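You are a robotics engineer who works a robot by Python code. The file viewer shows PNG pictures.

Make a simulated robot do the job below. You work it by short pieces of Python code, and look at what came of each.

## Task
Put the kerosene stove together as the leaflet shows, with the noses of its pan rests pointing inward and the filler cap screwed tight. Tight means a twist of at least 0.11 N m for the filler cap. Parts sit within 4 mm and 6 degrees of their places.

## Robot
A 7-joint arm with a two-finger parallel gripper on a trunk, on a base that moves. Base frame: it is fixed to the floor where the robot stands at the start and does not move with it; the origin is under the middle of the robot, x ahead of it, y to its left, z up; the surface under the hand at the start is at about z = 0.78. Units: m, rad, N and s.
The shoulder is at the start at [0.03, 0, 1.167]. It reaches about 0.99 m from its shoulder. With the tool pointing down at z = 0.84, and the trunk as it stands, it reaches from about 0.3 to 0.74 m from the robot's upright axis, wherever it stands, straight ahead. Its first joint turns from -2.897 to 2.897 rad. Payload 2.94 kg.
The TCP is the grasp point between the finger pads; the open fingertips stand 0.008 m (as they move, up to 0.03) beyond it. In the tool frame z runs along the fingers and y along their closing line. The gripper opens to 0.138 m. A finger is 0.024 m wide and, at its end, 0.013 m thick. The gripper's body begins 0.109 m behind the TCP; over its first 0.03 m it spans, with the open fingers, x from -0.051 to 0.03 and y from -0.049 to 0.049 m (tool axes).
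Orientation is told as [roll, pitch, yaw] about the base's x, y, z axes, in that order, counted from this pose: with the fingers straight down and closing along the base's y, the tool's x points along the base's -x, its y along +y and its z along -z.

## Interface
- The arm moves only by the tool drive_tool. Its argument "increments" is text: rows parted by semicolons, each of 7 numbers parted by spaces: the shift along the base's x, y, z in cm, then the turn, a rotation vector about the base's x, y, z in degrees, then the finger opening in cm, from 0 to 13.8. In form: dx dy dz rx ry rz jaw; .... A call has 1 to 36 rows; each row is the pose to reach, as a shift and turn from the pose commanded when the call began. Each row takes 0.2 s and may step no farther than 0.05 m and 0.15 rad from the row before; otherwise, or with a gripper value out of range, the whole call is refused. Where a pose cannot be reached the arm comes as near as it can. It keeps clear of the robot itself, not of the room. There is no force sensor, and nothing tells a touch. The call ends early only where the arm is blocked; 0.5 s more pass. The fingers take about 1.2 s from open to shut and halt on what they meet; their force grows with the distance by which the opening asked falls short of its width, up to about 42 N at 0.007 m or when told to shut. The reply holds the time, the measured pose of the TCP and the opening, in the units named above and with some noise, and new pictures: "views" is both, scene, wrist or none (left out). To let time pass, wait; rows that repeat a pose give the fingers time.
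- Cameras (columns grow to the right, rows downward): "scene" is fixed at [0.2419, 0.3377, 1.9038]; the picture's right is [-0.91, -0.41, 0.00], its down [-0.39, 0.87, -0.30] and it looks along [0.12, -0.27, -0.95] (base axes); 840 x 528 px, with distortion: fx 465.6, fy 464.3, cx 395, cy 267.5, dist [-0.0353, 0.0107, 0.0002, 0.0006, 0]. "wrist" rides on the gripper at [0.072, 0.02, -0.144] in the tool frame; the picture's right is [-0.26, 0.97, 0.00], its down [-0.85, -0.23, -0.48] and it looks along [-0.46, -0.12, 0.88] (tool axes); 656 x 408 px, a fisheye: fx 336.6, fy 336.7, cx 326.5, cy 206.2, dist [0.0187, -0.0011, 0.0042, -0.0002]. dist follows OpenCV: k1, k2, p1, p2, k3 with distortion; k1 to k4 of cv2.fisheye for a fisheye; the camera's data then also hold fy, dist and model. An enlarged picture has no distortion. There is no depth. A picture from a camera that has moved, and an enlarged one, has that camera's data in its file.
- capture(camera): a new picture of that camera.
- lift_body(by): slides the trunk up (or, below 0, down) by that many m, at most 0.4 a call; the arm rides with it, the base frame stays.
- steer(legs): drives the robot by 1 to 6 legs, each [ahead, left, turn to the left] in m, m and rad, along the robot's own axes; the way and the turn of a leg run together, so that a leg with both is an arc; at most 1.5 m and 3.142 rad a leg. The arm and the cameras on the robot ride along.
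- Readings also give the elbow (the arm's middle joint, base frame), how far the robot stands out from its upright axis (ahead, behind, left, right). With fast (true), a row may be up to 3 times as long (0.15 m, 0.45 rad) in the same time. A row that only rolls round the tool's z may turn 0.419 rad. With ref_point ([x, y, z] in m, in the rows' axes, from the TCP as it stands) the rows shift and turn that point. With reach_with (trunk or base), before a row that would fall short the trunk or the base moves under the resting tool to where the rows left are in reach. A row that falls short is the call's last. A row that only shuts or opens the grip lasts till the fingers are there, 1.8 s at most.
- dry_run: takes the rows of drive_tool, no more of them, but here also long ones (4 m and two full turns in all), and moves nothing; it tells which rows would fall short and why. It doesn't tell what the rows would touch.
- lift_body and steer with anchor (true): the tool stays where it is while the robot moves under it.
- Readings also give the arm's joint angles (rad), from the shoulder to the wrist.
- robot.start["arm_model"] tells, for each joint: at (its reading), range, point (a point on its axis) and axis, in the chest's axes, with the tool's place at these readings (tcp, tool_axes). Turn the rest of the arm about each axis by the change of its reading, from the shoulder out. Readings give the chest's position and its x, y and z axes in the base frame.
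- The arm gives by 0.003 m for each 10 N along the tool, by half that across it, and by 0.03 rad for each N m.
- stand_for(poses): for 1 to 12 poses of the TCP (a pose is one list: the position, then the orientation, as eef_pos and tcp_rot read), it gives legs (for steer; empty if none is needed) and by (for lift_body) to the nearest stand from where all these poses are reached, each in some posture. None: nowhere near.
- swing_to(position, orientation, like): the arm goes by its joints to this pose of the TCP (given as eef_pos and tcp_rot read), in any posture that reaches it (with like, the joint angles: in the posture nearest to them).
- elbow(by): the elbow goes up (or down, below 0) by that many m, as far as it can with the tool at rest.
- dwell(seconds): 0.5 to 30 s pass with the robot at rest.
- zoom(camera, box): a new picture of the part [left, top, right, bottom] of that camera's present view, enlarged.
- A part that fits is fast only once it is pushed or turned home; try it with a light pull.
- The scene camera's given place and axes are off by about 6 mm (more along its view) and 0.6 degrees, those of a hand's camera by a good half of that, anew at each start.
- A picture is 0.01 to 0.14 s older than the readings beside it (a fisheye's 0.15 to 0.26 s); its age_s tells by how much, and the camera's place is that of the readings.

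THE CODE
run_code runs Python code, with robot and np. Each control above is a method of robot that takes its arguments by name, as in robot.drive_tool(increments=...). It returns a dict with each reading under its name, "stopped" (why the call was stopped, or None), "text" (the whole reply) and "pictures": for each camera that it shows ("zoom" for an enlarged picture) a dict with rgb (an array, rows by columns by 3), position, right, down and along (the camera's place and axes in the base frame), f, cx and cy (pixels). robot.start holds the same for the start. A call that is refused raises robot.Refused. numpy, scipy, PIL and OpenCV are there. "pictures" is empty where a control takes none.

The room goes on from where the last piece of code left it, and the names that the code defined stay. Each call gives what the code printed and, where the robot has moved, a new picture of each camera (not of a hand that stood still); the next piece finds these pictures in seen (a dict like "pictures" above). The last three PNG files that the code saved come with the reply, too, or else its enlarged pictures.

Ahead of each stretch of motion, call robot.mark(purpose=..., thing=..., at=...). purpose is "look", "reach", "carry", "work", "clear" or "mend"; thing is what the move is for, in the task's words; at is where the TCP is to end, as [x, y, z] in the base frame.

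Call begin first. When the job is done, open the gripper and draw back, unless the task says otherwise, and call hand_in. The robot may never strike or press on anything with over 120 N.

Request:
begin()

```text
The code runs in /workdir/runs/start0.
t: 0.0
eef_pos: [0.2505, -0.2367, 1.0539]
tcp_rot: [0.0, 0.0, 0.0]
gripper_width: 0.1377
joint angles: [0.447, 0.005, -0.377, 2.272, 0.002, 0.866, -0.824]
elbow: [0.0562, -0.0252, 1.5281]
trunk travel left (down, up): [-0.387, 0.066]
robot x, y, heading: [0.0001, 0.0002, 0.002]
stands out: [0.303, 0.283, 0.283, 0.331]
chest position: [0.0001, 0.0008, 1.1667]
chest axes: [[1.0, 0.0, 0.0], [0.0, 1.0, 0.0], [0.0, 0.0, 1.0]]
at 0 s; pictures: scene, wrist
```

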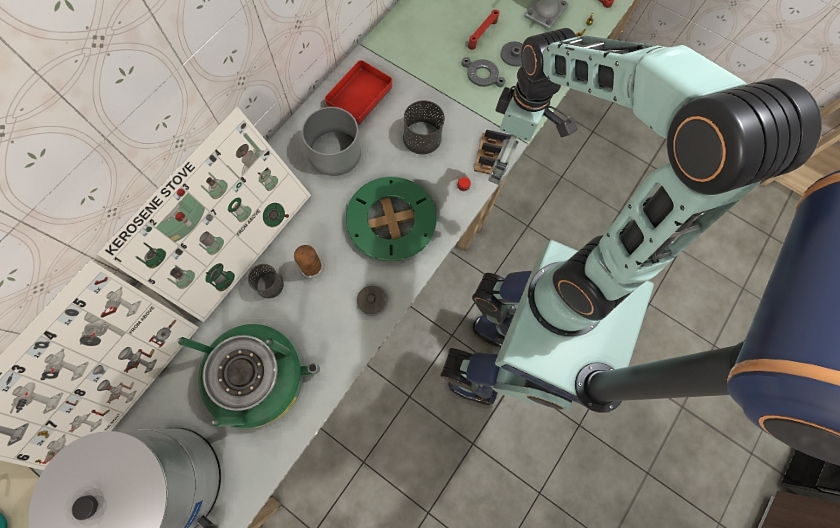

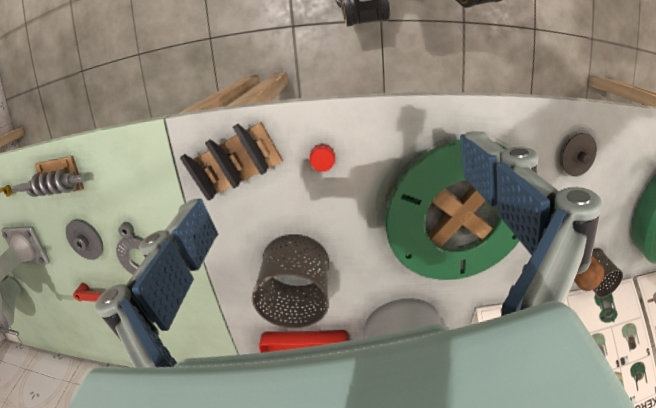

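```python
print(robot.start.keys())
print(robot.start['arm_model'])
print({k:{kk:vv for kk,vv in v.items() if kk!='rgb'} for k,v in robot.start['pictures'].items()})
from PIL import Image
import cv2
def zoom(cam,box,name=None):
    r=robot.zoom(camera=cam,box=box)
    p=r['pictures']['zoom']
    if name: Image.fromarray(p['rgb']).save(name)
    return p
z=zoom('scene',[90,100,320,330],'leaf.png')
print({kk:vv for kk,vv in z.items() if kk!='rgb'}, z['rgb'].shape)
```

```text
dict_keys(['stopped', 'text', 't', 'eef_pos', 'tcp_rot', 'gripper_width', 'joint angles', 'elbow', 'trunk travel left (down, up)', 'robot x, y, heading', 'stands out', 'chest position', 'chest axes', 'pictures', 'arm_model'])
{'at': [0.44628, 0.00454, -0.37699, 2.2719, 0.00209, 0.86551, -0.82467], 'range': [[-2.86234, 2.86234], [-1.46608, 2.05949], [-2.56563, 2.56563], [0.03491, 2.56563], [-2.86234, 2.86234], [-2.00713, 2.00713], [-3.00197, 3.00197]], 'point': [[0.03, 0.0, -0.14], [0.03, 0.0, 0.0], [0.0305, -0.0002, 0.108], [0.0548, -0.0258, 0.3598], [0.1277, -0.1047, 0.3133], [0.2508, -0.2377, 0.159], [0.2508, -0.2377, 0.089]], 'axis': [[0.0, 0.0, -1.0], [0.4316, 0.9021, 0.0], [0.0042, -0.002, 1.0], [0.7333, 0.6799, -0.0017], [0.5168, -0.5591, -0.6483], [0.7343, 0.6789, -0.0001], [-0.0001, 0.0, -1.0]], 'slides': [False, False, False, False, False, False, False], 'tcp': [0.2507, -0.2377, -0.113], 'tool_axes': [[-1.0, -0.0001, 0.0001], [-0.0001, 1.0, 0.0], [-0.0001, 0.0, -1.0]]}
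{'scene': {'position': array([0.2419, 0.3377, 1.9038]), 'right': array([-0.9123, -0.4096,  0.    ]), 'down': array([-0.391 ,  0.8708, -0.298 ]), 'along': array([ 0.1221, -0.2719, -0.9546]), 'f': 465.6, 'cx': 395.0, 'cy': 267.5, 'fy': 464.3, 'dist': array([-0.0353,  0.0107,  0.0002,  0.0006,  0.    ]), 'model': 'radial', 'age_s': 0.108}, 'wrist': {'position': array([ 0.1797, -0.2186,  1.1974]), 'right': array([ 2.612e-01,  9.653e-01, -2.000e-04]), 'down': array([ 0.8486, -0.2295,  0.4766]), 'along': array([ 0.46  , -0.1247, -0.8791]), 'f': 336.6, 'cx': 326.5, 'cy': 206.2, 'fy': 336.7, 'dist': array([ 0.0187, -0.0011,  0.0042, -0.0002]), 'model': 'fisheye', 'age_s': 0.209}}
{'position': array([0.2419, 0.3377, 1.9038]), 'right': array([-0.9123, -0.4096,  0.    ]), 'down': array([-0.391 ,  0.8708, -0.298 ]), 'along': array([ 0.1221, -0.2719, -0.9546]), 'f': 1043.5, 'cx': 852.3, 'cy': 383.3, 'age_s': 0.108} (526, 840, 3)
at 0 s; pictures: leaf.png
```

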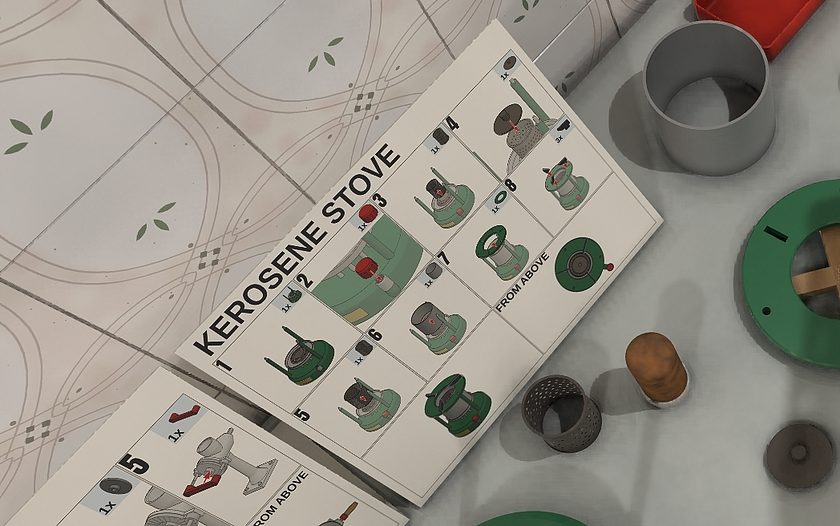

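```python
def ray(p,u,v):
    if 'dist' in p and p.get('model')=='radial':
        K=np.array([[p['f'],0,p['cx']],[0,p['fy'],p['cy']],[0,0,1]])
        x,y=cv2.undistortPoints(np.array([[[u,v]]],float),K,np.array(p['dist']))[0,0]
    elif p.get('model')=='fisheye':
        K=np.array([[p['f'],0,p['cx']],[0,p['fy'],p['cy']],[0,0,1]])
        x,y=cv2.fisheye.undistortPoints(np.array([[[u,v]]],float),K,np.array(p['dist']))[0,0]
    else:
        x=(u-p['cx'])/p['f'];y=(v-p['cy'])/p.get('fy',p['f'])
    d=np.array(p['right'])*x+np.array(p['down'])*y+np.array(p['along'])
    return d/np.linalg.norm(d)
def proj(p,P):
    P=np.atleast_2d(np.array(P,float))
    R=np.array([p['right'],p['down'],p['along']])
    Q=(P-p['position'])@R.T
    if p.get('model')=='radial':
        K=np.array([[p['f'],0,p['cx']],[0,p['fy'],p['cy']],[0,0,1]])
        return cv2.projectPoints(Q,np.zeros(3),np.zeros(3),K,np.array(p['dist']))[0][:,0]
    if p.get('model')=='fisheye':
        r=np.hypot(Q[:,0],Q[:,1])+1e-12;th=np.arctan2(r,Q[:,2]);k=p['dist']
        td=th*(1+k[0]*th**2+k[1]*th**4+k[2]*th**6+k[3]*th**8)
        return np.c_[p['cx']+p['f']*td*Q[:,0]/r,p['cy']+p['fy']*td*Q[:,1]/r]
    return np.c_[p['cx']+p['f']*Q[:,0]/Q[:,2],p['cy']+p.get('fy',p['f'])*Q[:,1]/Q[:,2]]
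def onz(p,u,v,z):
    d=ray(p,u,v);o=np.array(p['position']);return o+d*(z-o[2])/d[2]
S0=robot.start['pictures']['scene'];W0=robot.start['pictures']['wrist']
# leaflet corners in z pic
cs=np.array([[175,354],[497,18],[664,221],[420,506]],np.float32)
Wd,Hd=2400,1600
dst=np.array([[0,0],[Wd,0],[Wd,Hd],[0,Hd]],np.float32)
H=cv2.getPerspectiveTransform(dst,cs)
out=np.zeros((Hd,Wd,3),np.uint8)
uu,vv=np.meshgrid(np.arange(Wd),np.arange(Hd))
q=np.stack([uu,vv,np.ones_like(uu)],-1)@H.T
x=(q[...,0]/q[...,2]-z['cx'])/z['f'];y=(q[...,1]/q[...,2]-z['cy'])/z['f']
D=x[...,None]*z['right']+y[...,None]*z['down']+z['along']
for bx in [(90,200),(190,200),(110,130),(200,160),(190,100),(130,250),(130,180)]:
    zz=zoom('scene',[bx[0],bx[1],bx[0]+130,bx[1]+82])
    a=D@zz['along'];mu=(D@zz['right']/a*zz['f']+zz['cx']).astype(np.float32);mv=(D@zz['down']/a*zz['f']+zz['cy']).astype(np.float32)
    im=cv2.remap(zz['rgb'],mu,mv,cv2.INTER_CUBIC)
    m=(mu>1)&(mu<zz['rgb'].shape[1]-2)&(mv>1)&(mv<zz['rgb'].shape[0]-2)
    out[m]=im[m]
Image.fromarray(out).resize((1500,1000)).save('l0.png')
Image.fromarray(out[200:1150,:1250]).save('l1.png')
Image.fromarray(out[200:1150,1150:]).save('l2.png')
```

```text
at 0 s; pictures: l0.png, l1.png, l2.png
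```

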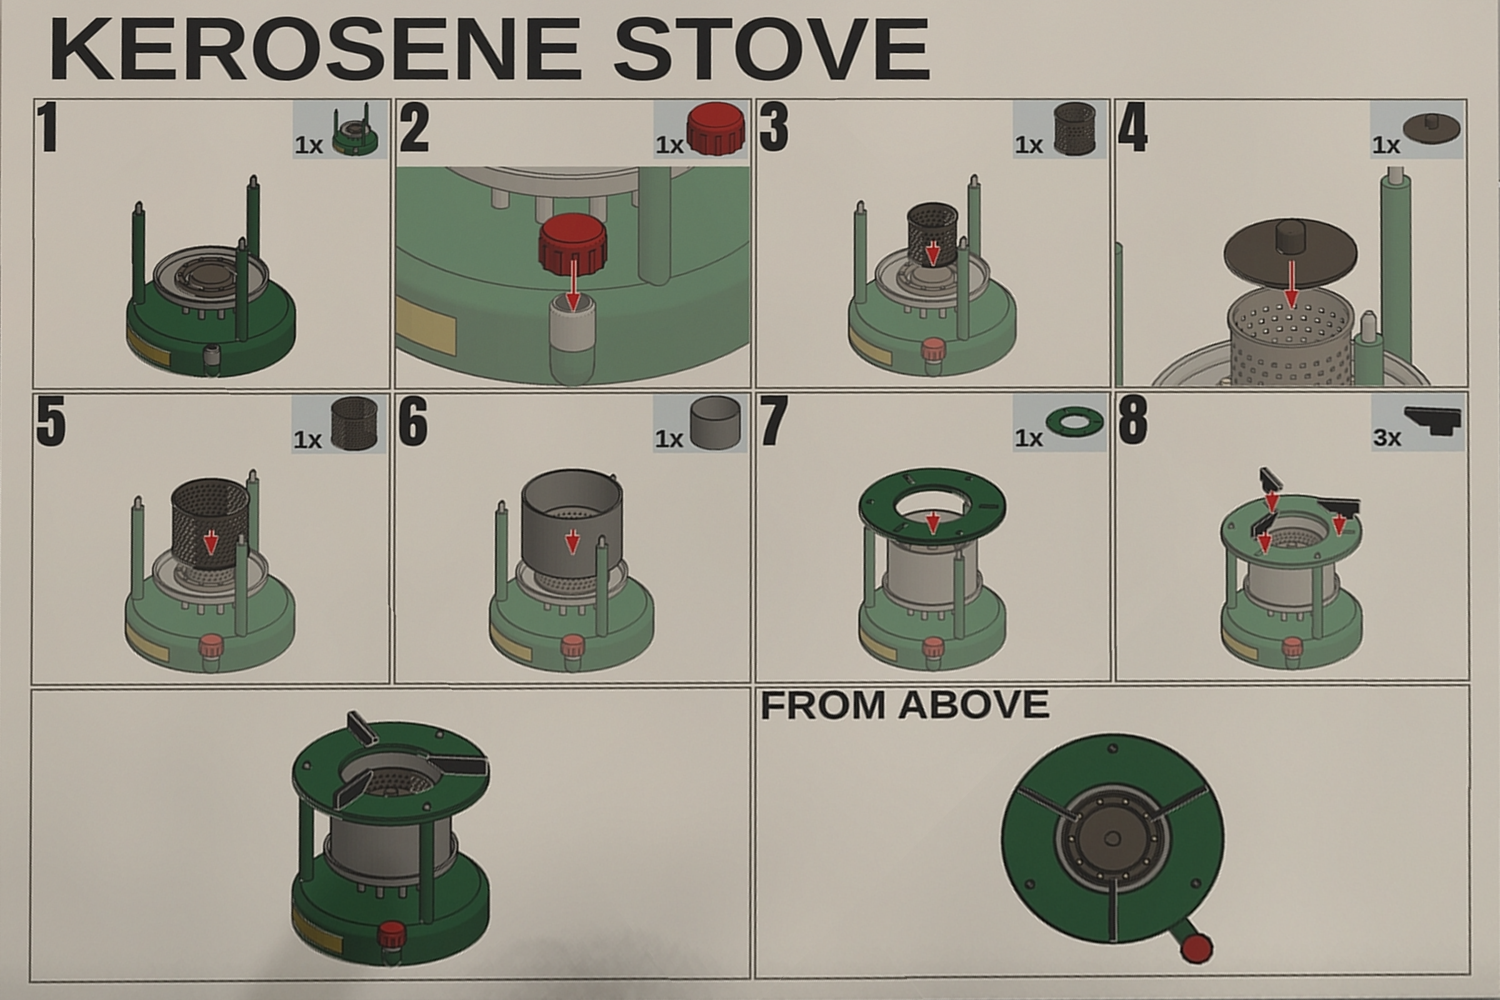

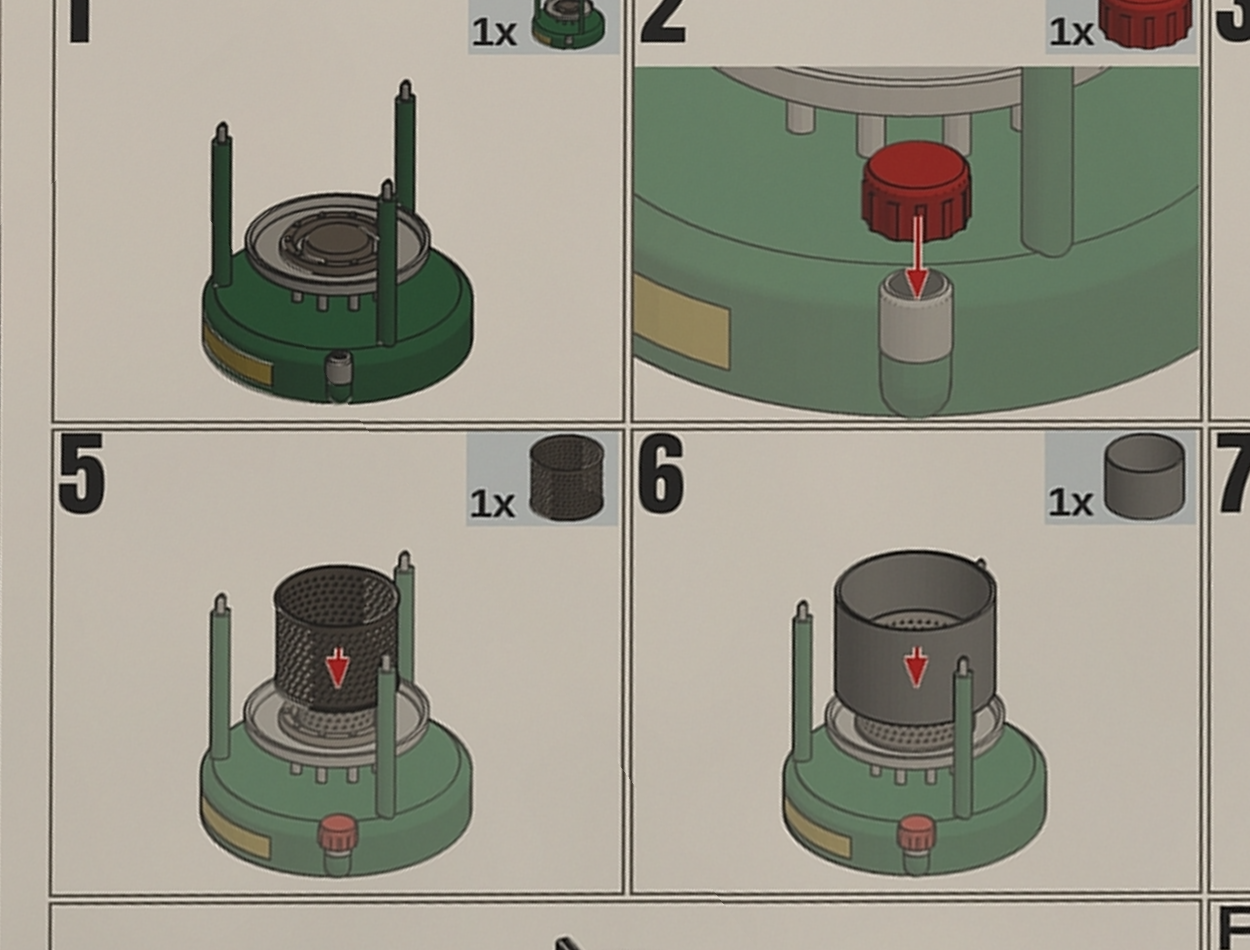

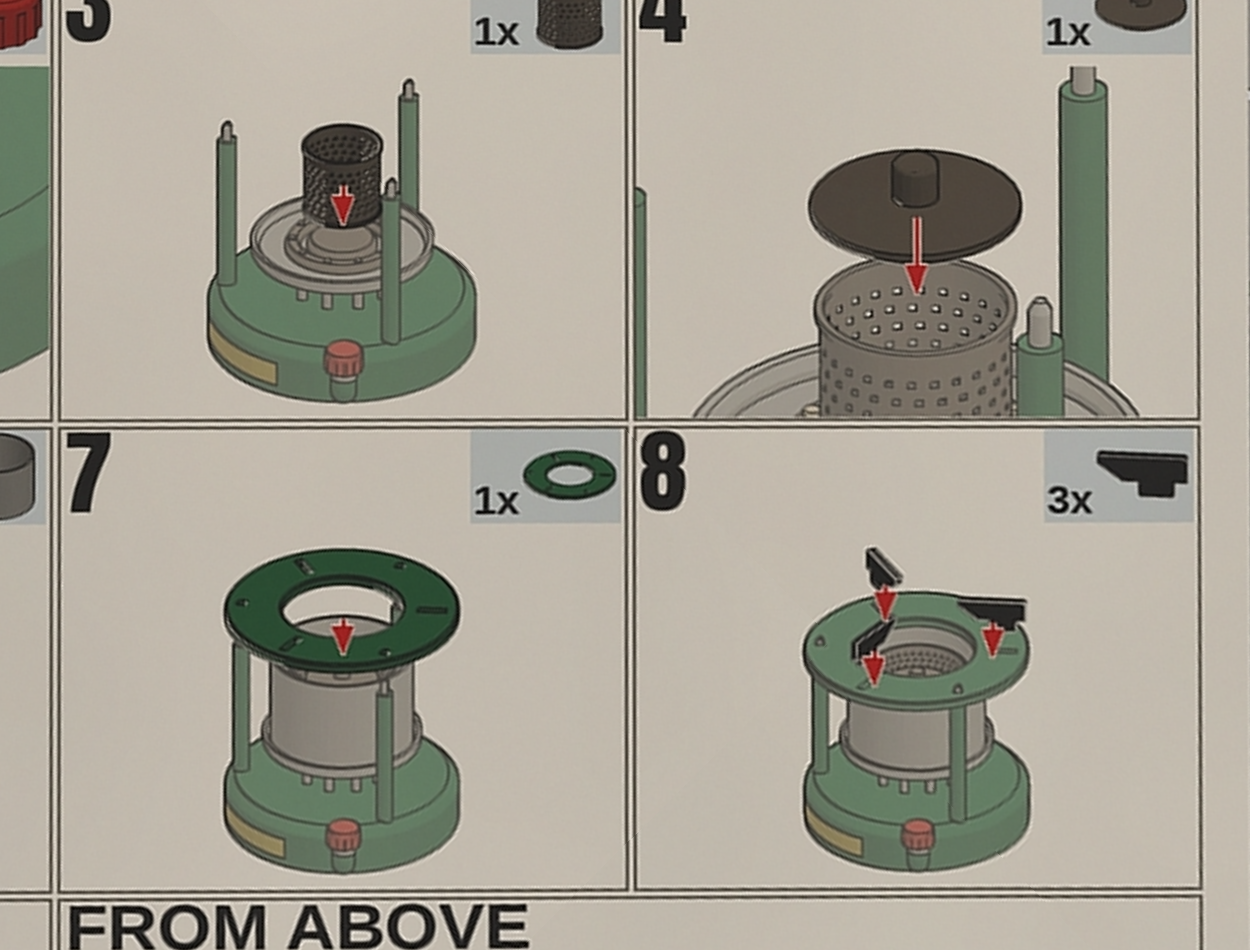

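```python
Zs={}
Zs['stove']=zoom('scene',[160,310,350,440],'a.png')
Zs['small']=zoom('scene',[235,230,405,330],'b.png')
Zs['ring']=zoom('scene',[320,170,480,270],'c.png')
```

```text
at 0 s; pictures: a.png, b.png, c.png
```

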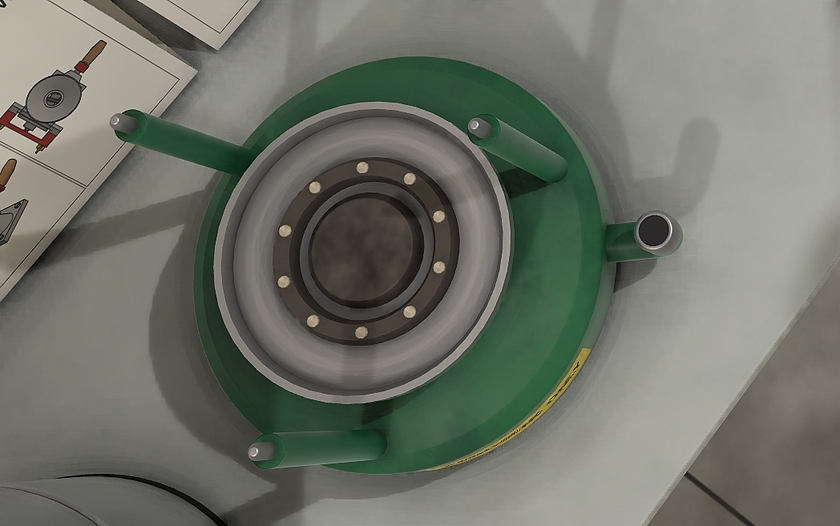

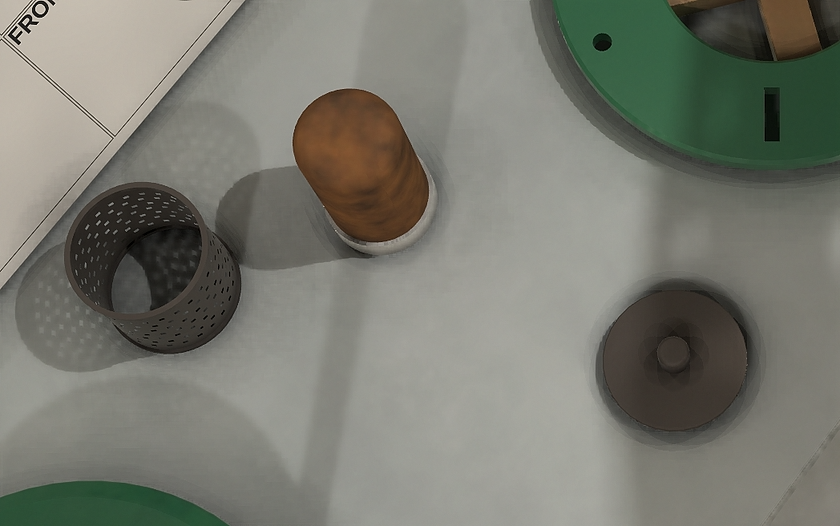

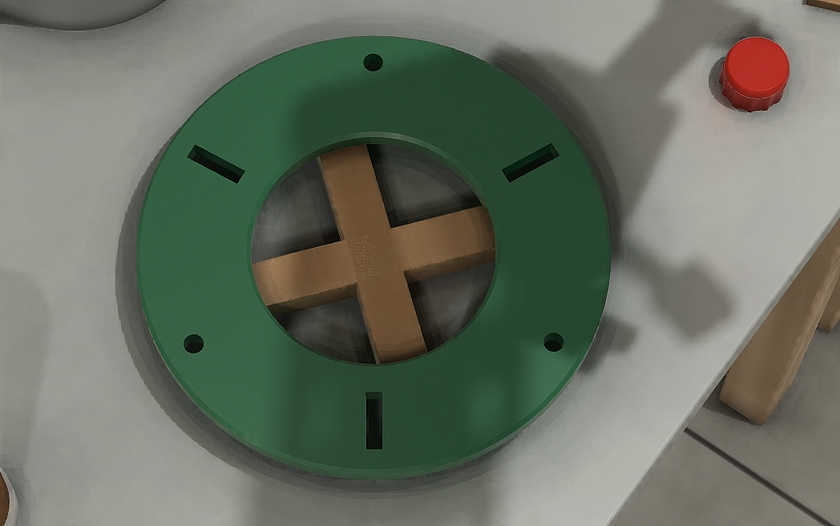

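```python
Zs['drum']=zoom('scene',[290,85,460,190],'a.png')
Zs['rests']=zoom('scene',[430,115,550,200],'b.png')
Zs['wrests']=zoom('wrist',[170,100,350,215],'c.png')
```

```text
at 0 s; pictures: a.png, b.png, c.png
```

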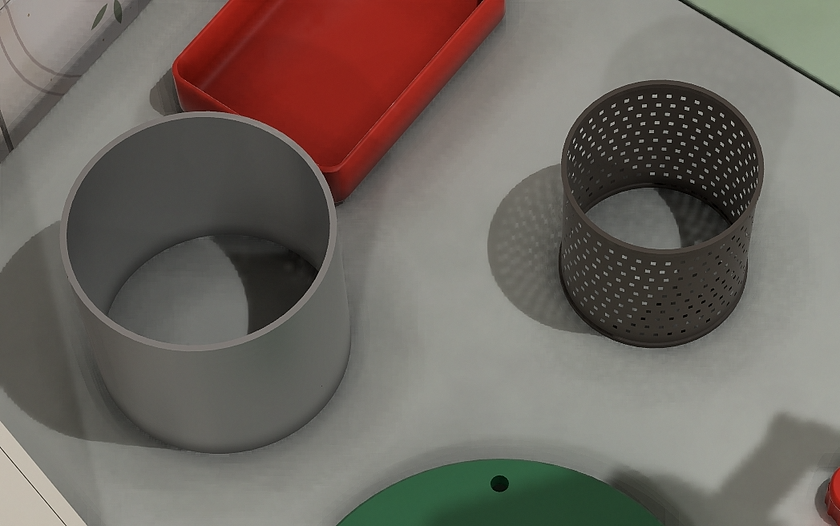

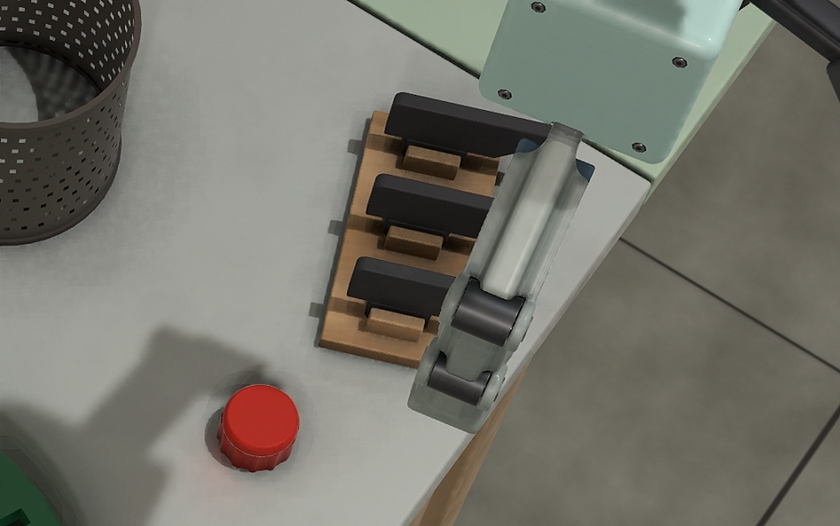

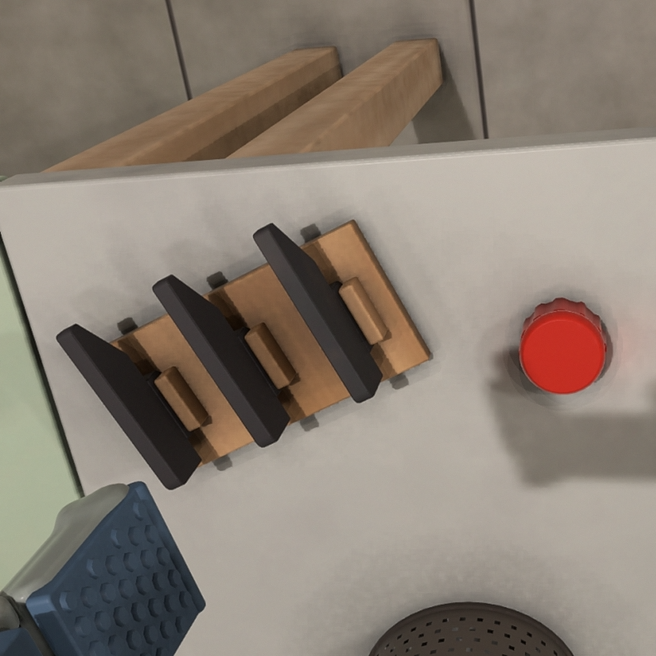

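```python
def tri(obs):
    A=np.zeros((3,3));b=np.zeros(3)
    for p,u,v in obs:
        d=ray(p,u,v);M=np.eye(3)-np.outer(d,d);A+=M;b+=M@np.array(p['position'])
    X=np.linalg.solve(A,b)
    return X,[round(1000*np.linalg.norm(np.cross(X-p['position'],ray(p,u,v))),1) for p,u,v in obs]
np.set_printoptions(precision=4,suppress=True,linewidth=150)
print('cap',tri([(Zs['rests'],261,418),(Zs['wrests'],563,353)]))
print('rack corner',tri([(Zs['rests'],320,343),(Zs['wrests'],432,357)]))
for n,k,u,v,zz in [('stove','stove',363,253,0.87),('neck','stove',654,229,0.84),('inner','small',137,250,0.86),('lid','small',673,353,0.8),('ring','ring',373,250,0.81),('drum','drum',200,230,0.88),('outer','drum',663,166,0.87),('cork','small',350,141,0.86)]:
    print(n,onz(Zs[k],u,v,zz))
Zs['wring']=zoom('wrist',[380,120,540,290],'a.png')
Zs['wouter']=zoom('wrist',[230,220,350,340],'b.png')
Zs['wlid']=zoom('wrist',[540,110,650,220],'c.png')
```

```text
cap (array([ 0.3136, -0.2587,  0.818 ]), [np.float64(2.6), np.float64(2.6)])
rack corner (array([ 0.3041, -0.3054,  0.8135]), [np.float64(2.9), np.float64(2.9)])
stove [0.5838 0.4028 0.87  ]
neck [0.4503 0.3258 0.84  ]
inner [0.6484 0.1898 0.86  ]
lid [0.4039 0.1191 0.8   ]
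ring [ 0.446  -0.0919  0.81  ]
drum [ 0.6735 -0.2205  0.88  ]
outer [ 0.4724 -0.3608  0.87  ]
cork [0.5814 0.0998 0.86  ]
at 0 s; pictures: a.png, b.png, c.png
```

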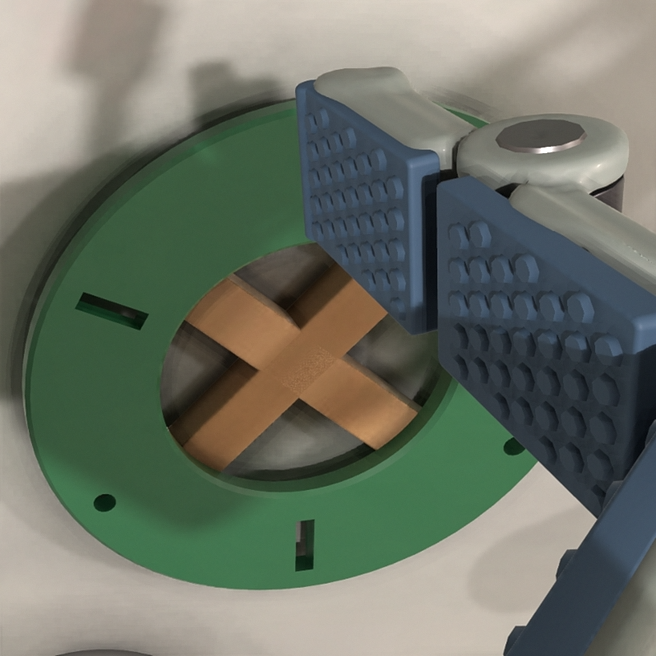

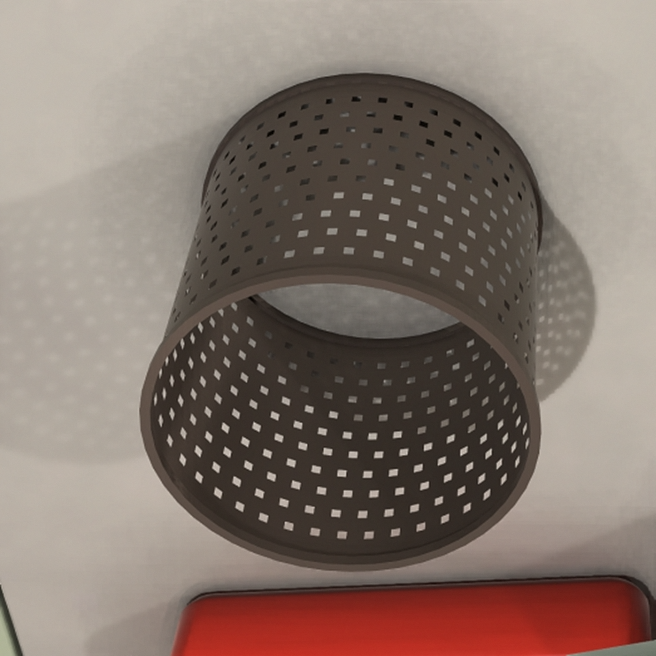

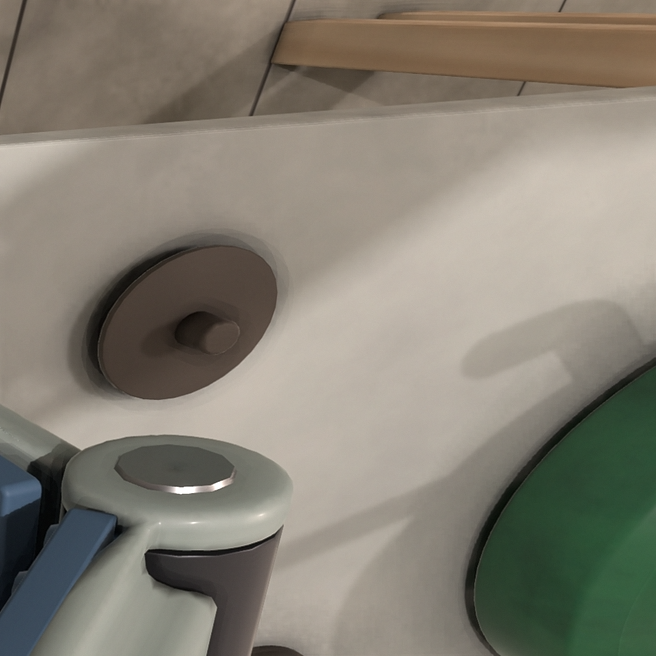

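```python
for i in range(5):
    r=robot.capture(camera='wrist')
    p=r['pictures']['wrist']
    print(r.get('t'),r.get('eef_pos'),r.get('tcp_rot'),p['position'],p['right'],p['along'])
print(r['text'])
print(r.keys())
r=robot.zoom(camera='wrist',box=[230,220,350,340]);print(r['text']); print({k:v for k,v in r['pictures']['zoom'].items() if k!='rgb'})
print(robot.stand_for(poses=[[0.314,-0.259,0.80,0,0,0],[0.45,0.326,0.85,0,0,0],[0.648,0.19,0.85,0,0,0],[0.404,0.119,0.80,0,0,0],[0.6735,-0.22,0.86,0,0,0],[0.64,0.45,1.0,0,0,0],[0.584,0.403,1.1,0,0,0]])['text'])
# table edge
for u,v in [(497,183),(440,255),(320,430),(260,510)]: print(onz(S0,u,v,0.78))
zoom('scene',[400,220,700,430],'a.png');
```

```text
None None None [ 0.1797 -0.2186  1.1974] [ 0.2612  0.9653 -0.0002] [ 0.46   -0.1247 -0.8791]
None None None [ 0.1797 -0.2186  1.1974] [ 0.2612  0.9653 -0.0002] [ 0.46   -0.1247 -0.8791]
None None None [ 0.1797 -0.2186  1.1974] [ 0.2612  0.9653 -0.0002] [ 0.46   -0.1247 -0.8791]
None None None [ 0.1797 -0.2186  1.1974] [ 0.2612  0.9653 -0.0002] [ 0.46   -0.1247 -0.8791]
None None None [ 0.1797 -0.2186  1.1974] [ 0.2612  0.9653 -0.0002] [ 0.46   -0.1247 -0.8791]
taken
dict_keys(['stopped', 'text', 'taken', 'pictures'])
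5.01 times; it has an f, cx and cy of its own
{'position': array([ 0.1797, -0.2186,  1.1974]), 'right': array([ 0.2612,  0.9653, -0.0002]), 'down': array([ 0.8486, -0.2295,  0.4766]), 'along': array([ 0.46  , -0.1247, -0.8791]), 'f': 1685.8, 'cx': 527.4, 'cy': -69.4, 'age_s': 0.209}
legs: [[0.15, 0.0, 0.0], [0.0, 0.0, -0.262]]
by: 0.0
[ 0.2333 -0.3124  0.78  ]
[ 0.2947 -0.06    0.78  ]
[0.3823 0.4446 0.78  ]
[0.4272 0.6494 0.78  ]
at 0 s; pictures: scene, wrist, a.png
```

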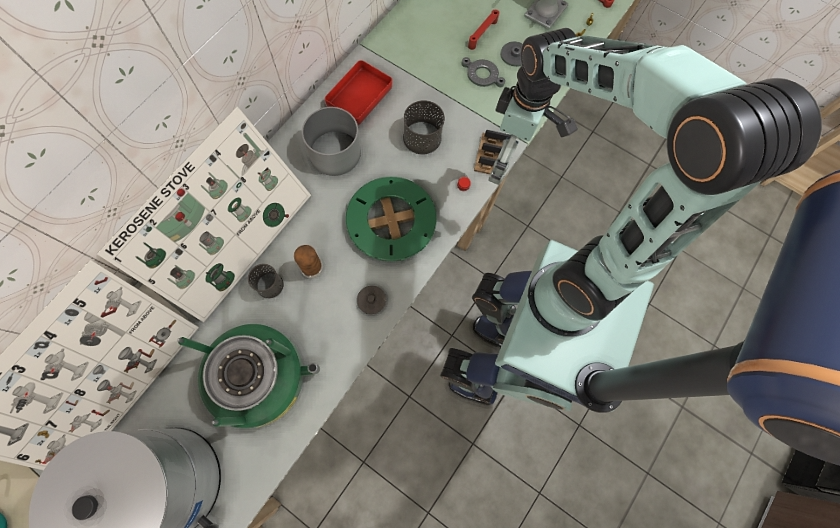

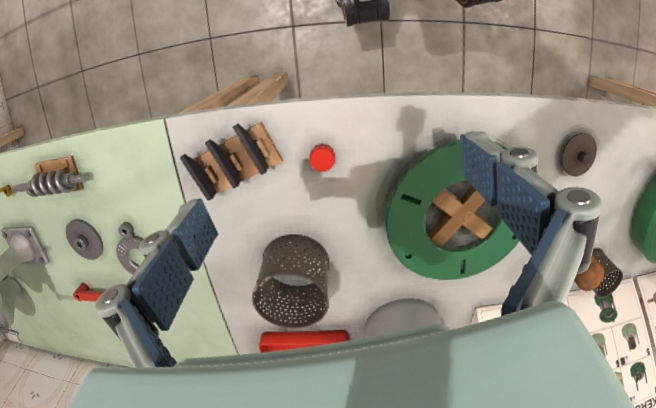

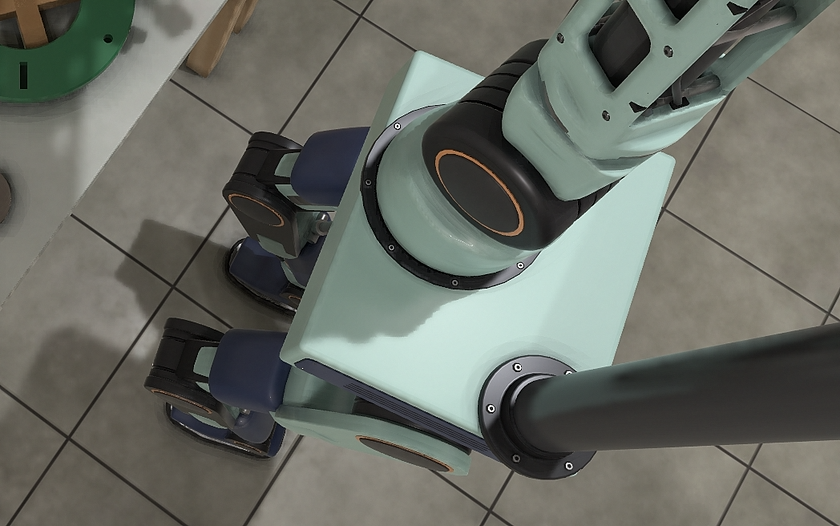

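```python
import copy,pickle
VIEWS=[]   # (tag, posekey, cam, pic)
def zc(cam,P,half,tag=None,name=None,base=None):
    """zoom about 3D point P; half = half-size in px of the plain picture"""
    b=base if base is not None else robot.capture(camera=cam)['pictures'][cam]
    u,v=proj(b,P)[0]
    Hh,Ww=b['rgb'].shape[:2]
    hx,hy=(half*1.6,half) if cam=='scene' else (half,half)
    box=[max(0,u-hx),max(0,v-hy),min(Ww,u+hx),min(Hh,v+hy)]
    p=zoom(cam,[float(round(x)) for x in box],name)
    p['cam']=cam
    return p
A0={}
A0['neck']=zc('scene',[0.47,0.32,0.86],44,name='a.png',base=S0)
A0['stove']=zc('scene',[0.584,0.40,0.88],56,name='b.png',base=S0)
A0['wstove']=zoom('wrist',[560,130,656,330],'c.png')
for k,P in dict(cap=[0.314,-0.259,0.80],lid=[0.404,0.119,0.79],inner=[0.648,0.19,0.82],outer=[0.472,-0.36,0.82],drum=[0.673,-0.22,0.83],ring=[0.446,-0.092,0.81]).items():
    A0[k]=zc('scene',P,48,base=S0)
z_=Zs['stove']
for zt in (0.96,0.98,1.0):
    print(zt,[onz(z_,u,v,zt)[:2] for u,v in [(476,126),(117,121),(253,451)]])
for zt in (0.82,0.83,0.84):
    print(zt,[onz(z_,u,v,zt)[:2] for u,v in [(552,168),(372,444),(654,229)]])
```

```text
0.96 [array([0.5332, 0.3184]), array([0.7016, 0.3912]), array([0.5557, 0.5008])]
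0.98 [array([0.527 , 0.3188]), array([0.6918, 0.3901]), array([0.5491, 0.4973])]
1.0 [array([0.5208, 0.3192]), array([0.6821, 0.3889]), array([0.5424, 0.4939])]
0.82 [array([0.5243, 0.3188]), array([0.5437, 0.4946]), array([0.4542, 0.3256])]
0.83 [array([0.5217, 0.319 ]), array([0.5409, 0.4932]), array([0.4522, 0.3257])]
0.84 [array([0.519 , 0.3192]), array([0.5381, 0.4917]), array([0.4503, 0.3258])]
at 0 s; pictures: a.png, b.png, c.png
```

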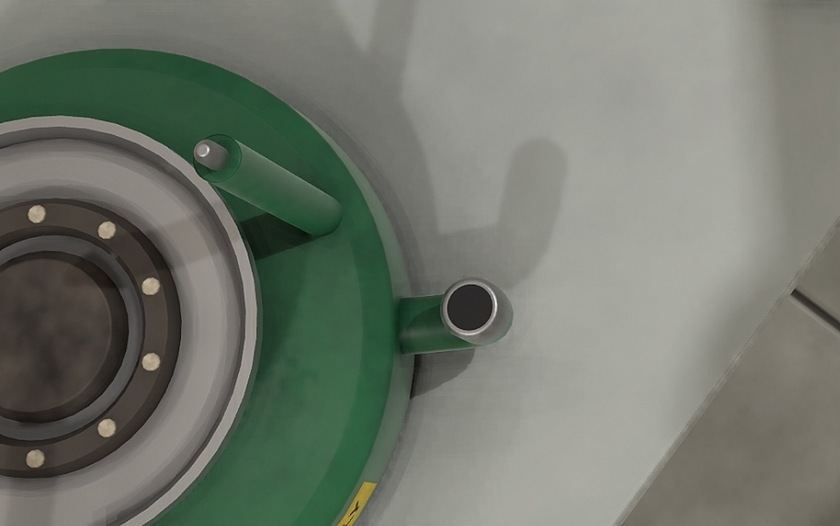

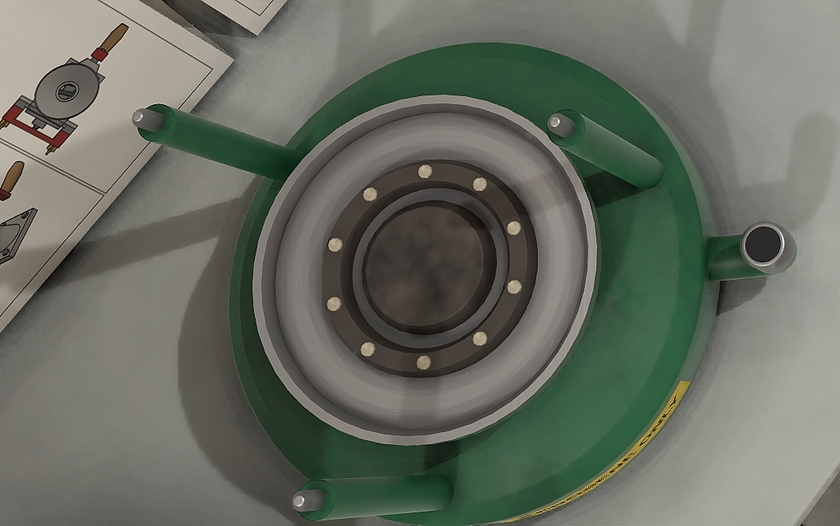

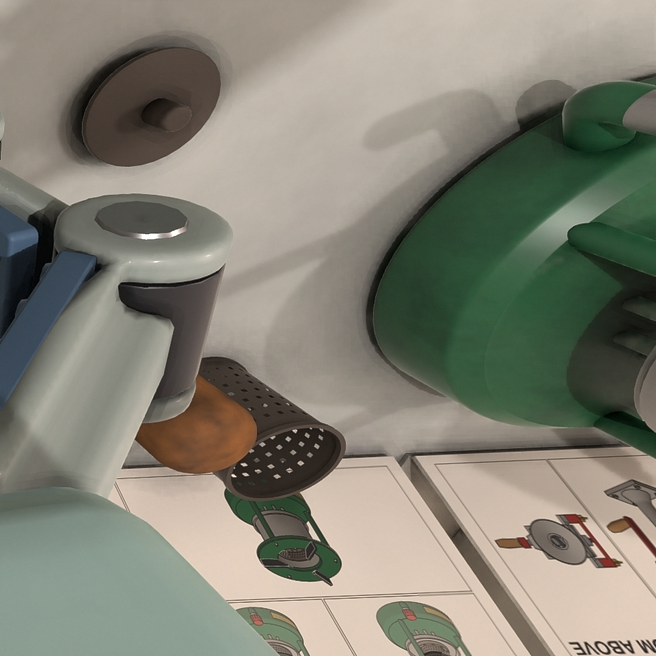

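```python
for k,P in dict(cap=[0.314,-0.259,0.80],lid=[0.404,0.119,0.79],outer=[0.472,-0.36,0.82],ring=[0.446,-0.092,0.81],rests=[0.28,-0.35,0.81]).items():
    A0['w'+k]=zc('wrist',P,85 if k=='ring' else 56,base=W0)
robot.mark(purpose='reach',thing='filler cap',at=[0.314,-0.259,0.815])
r=robot.steer(legs=[[0.06,0.10,0.0]],anchor=True)
print(r['text'])
LOG=[r]
for c in ('scene','wrist'):
    p=robot.capture(camera=c)['pictures'][c]
    print({k:v for k,v in p.items() if k!='rgb'})
```

```text
t: 3.3
eef_pos: [0.2494, -0.2363, 1.0543]
tcp_rot: [0.0, 0.0, 0.0]
gripper_width: 0.1377
joint angles: [0.646, 0.147, -0.517, 2.122, 0.093, 0.894, -1.215]
elbow: [0.1459, 0.0411, 1.5195]
trunk travel left (down, up): [-0.387, 0.066]
robot x, y, heading: [0.063, 0.1018, 0.002]
stands out: [0.283, 0.283, 0.283, 0.431]
chest position: [0.0604, 0.1007, 1.1667]
chest axes: [[1.0, 0.0, 0.0], [0.0, 1.0, 0.0], [0.0, 0.0, 1.0]]
{'position': array([0.2419, 0.3377, 1.9038]), 'right': array([-0.9123, -0.4096,  0.    ]), 'down': array([-0.391 ,  0.8708, -0.298 ]), 'along': array([ 0.1221, -0.2719, -0.9546]), 'f': 465.6, 'cx': 395.0, 'cy': 267.5, 'fy': 464.3, 'dist': array([-0.0353,  0.0107,  0.0002,  0.0006,  0.    ]), 'model': 'radial', 'age_s': 0.099}
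{'position': array([ 0.1794, -0.2166,  1.1989]), 'right': array([0.2615, 0.9652, 0.0014]), 'down': array([ 0.8483, -0.2306,  0.4766]), 'along': array([ 0.4604, -0.1234, -0.8791]), 'f': 336.6, 'cx': 326.5, 'cy': 206.2, 'fy': 336.7, 'dist': array([ 0.0187, -0.0011,  0.0042, -0.0002]), 'model': 'fisheye', 'age_s': 0.201}
at 3 s; pictures: scene, wrist, 039_zoom.png, 040_zoom.png, 041_zoom.png
```

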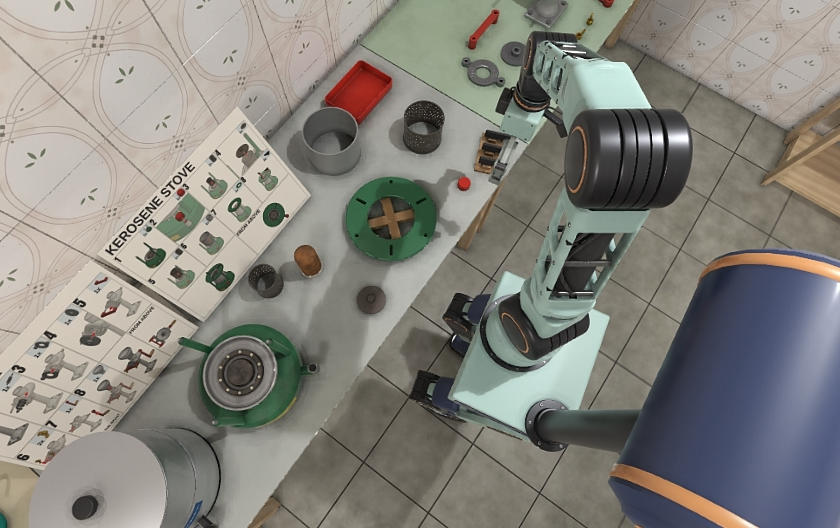

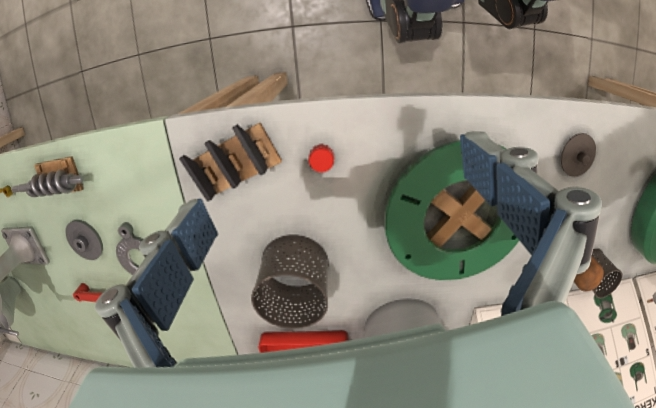

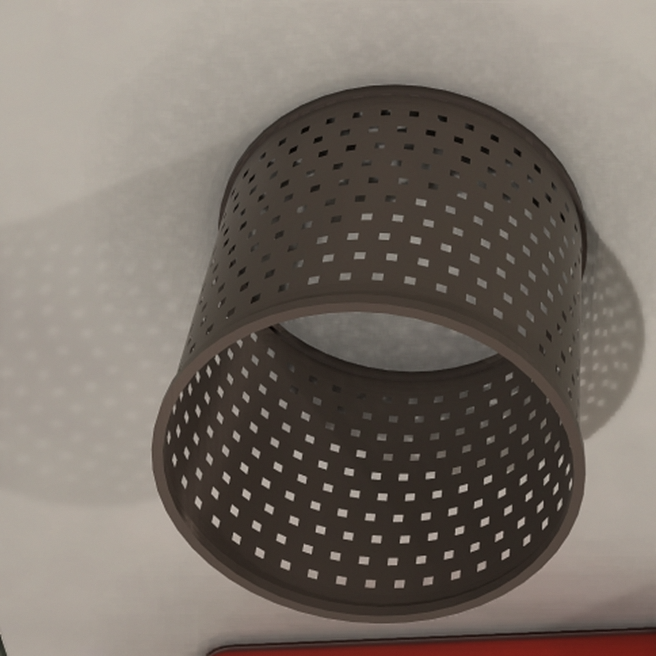

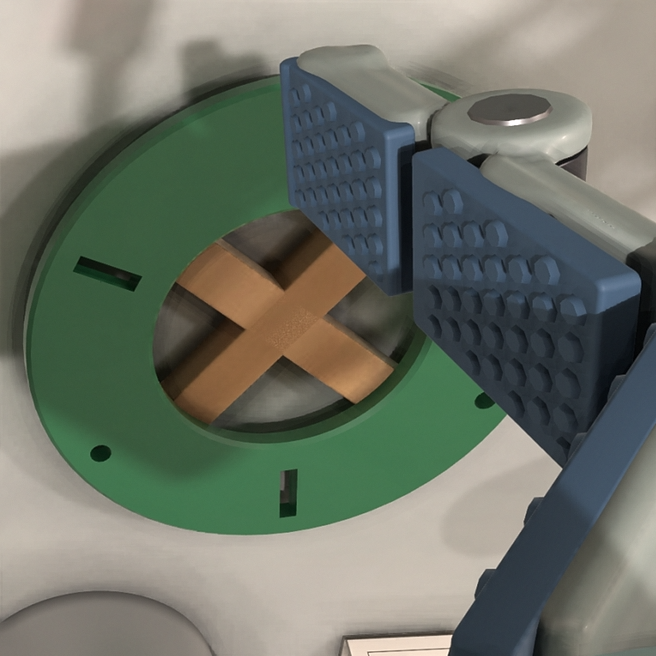

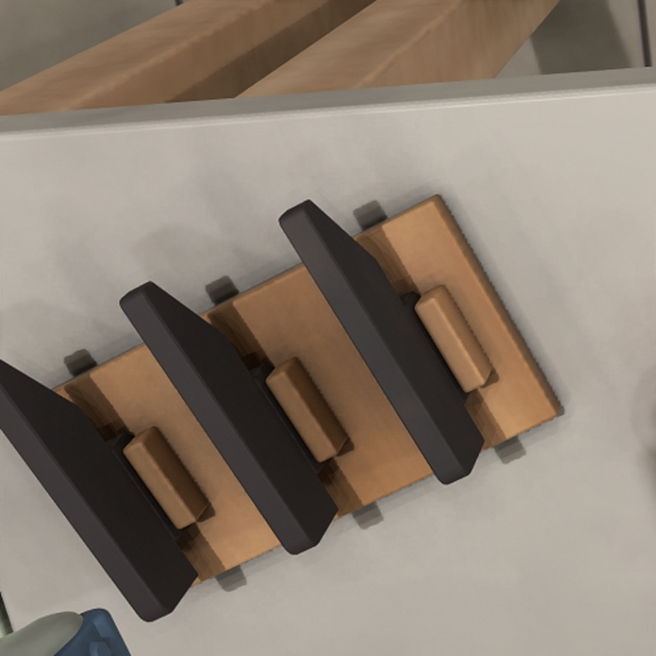

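```python
from scipy.optimize import least_squares
from scipy.spatial.transform import Rotation as Rot
from scipy.ndimage import map_coordinates, gaussian_filter
def rays(p,uv):
    uv=np.atleast_2d(uv)
    d=np.outer((uv[:,0]-p['cx'])/p['f'],p['right'])+np.outer((uv[:,1]-p['cy'])/p['f'],p['down'])+np.array(p['along'])
    return d/np.linalg.norm(d,axis=1)[:,None]
def onzs(p,uv,z):
    d=rays(p,uv);o=np.array(p['position']);return o+d*((z-o[2])/d[:,2])[:,None]
def circ(c,r,a): return np.c_[c[0]+r*np.cos(a),c[1]+r*np.sin(a),np.full(len(a),c[2])]
def fitc(xy,r=None):
    x0=np.r_[xy.mean(0),np.linalg.norm(xy-xy.mean(0),axis=1).mean()]
    if len(xy)>=3:
        A=np.c_[2*xy,np.ones(len(xy))];s=np.linalg.lstsq(A,(xy**2).sum(1),rcond=None)[0]
        x0=np.r_[s[:2],np.sqrt(s[2]+s[:2]@s[:2])]
    f=lambda x:(np.linalg.norm(xy-x[:2],axis=1)-(x[2] if r is None else r))*1000
    s=least_squares(f,x0,loss='cauchy',f_scale=0.2,x_scale=0.001)
    return s.x,f(s.x)
def edges(p,seeds,z,w=5,n=120,arc=None,sign=0,its=2,tol=1.2):
    """seeds: >=3 pixels on the rim. arc: True -> only from first seed to last via middle ones"""
    im=gaussian_filter(p['rgb'].astype(float),(0.8,0.8,0))
    xy=onzs(p,np.array(seeds,float),z)[:,:2];c,_=fitc(xy)
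    if arc:
        an=np.unwrap(np.arctan2(xy[:,1]-c[1],xy[:,0]-c[0]));a=np.linspace(an[0],an[-1],n)
    else: a=np.linspace(0,2*np.pi,n,endpoint=False)
    for it in range(its):
        P=proj(p,circ([c[0],c[1],z],c[2],a));P2=proj(p,circ([c[0],c[1],z],c[2],a+1e-3));Po=proj(p,circ([c[0],c[1],z],c[2]*1.01,a))
        T=P2-P;N=np.c_[T[:,1],-T[:,0]];N/=np.linalg.norm(N,axis=1)[:,None];N*=np.sign(((Po-P)*N).sum(1))[:,None]
        ww=w if it==0 else min(w,2.5)
        s=np.arange(-ww,ww+.01,.25)
        pts=P[:,None]+s[None,:,None]*N[:,None]
        ok=(P[:,0]>w+1)&(P[:,1]>w+1)&(P[:,0]<im.shape[1]-w-2)&(P[:,1]<im.shape[0]-w-2)
        v=np.stack([map_coordinates(im[...,k],[pts[...,1],pts[...,0]],order=3,mode='nearest') for k in range(3)],-1)
        g=np.gradient(v,axis=1)*4
        G=np.linalg.norm(g,axis=2) if sign==0 else sign*g.sum(2)/1.7
        j=G.argmax(1);ok&=(j>0)&(j<len(s)-1)&(G.max(1)>2.0)
        E=pts[np.arange(len(a)),j][ok]
        c,res=fitc(onzs(p,E,z)[:,:2])
    mmpp=np.linalg.norm(np.array([c[0],c[1],z])-p['position'])/p['f']*1000
    k=np.abs(res)<tol*mmpp
    return E[k],c,res[k].std()
def show(items,name='a.png',cols=2,size=None):
    ims=[]
    for p,Es in items:
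        im=p['rgb'].copy()
        for i,E in enumerate(Es):
            col=[(255,255,0),(0,255,255),(255,0,255),(0,255,0),(255,128,0)][i%5]
            for u,v in np.atleast_2d(E):
                if abs(u)<5000 and abs(v)<5000: cv2.circle(im,(int(round(u*8)),int(round(v*8))),8,col,-1,cv2.LINE_AA,3)
        ims.append(im)
    h=max(i.shape[0] for i in ims);w=max(i.shape[1] for i in ims);cols=min(cols,len(ims));rows=(len(ims)+cols-1)//cols
    o=np.zeros((h*rows,w*cols,3),np.uint8)
    for k,i in enumerate(ims): o[(k//cols)*h:(k//cols)*h+i.shape[0],(k%cols)*w:(k%cols)*w+i.shape[1]]=i
    Image.fromarray(o).save(name)
show([(A0[k],[]) for k in ('cap','lid','inner','outer')],'a.png')
show([(A0[k],[]) for k in ('drum','ring')],'b.png')
show([(A0[k],[]) for k in ('wcap','wlid')],'c.png')
```

```text
at 3 s; pictures: a.png, b.png, c.png
```

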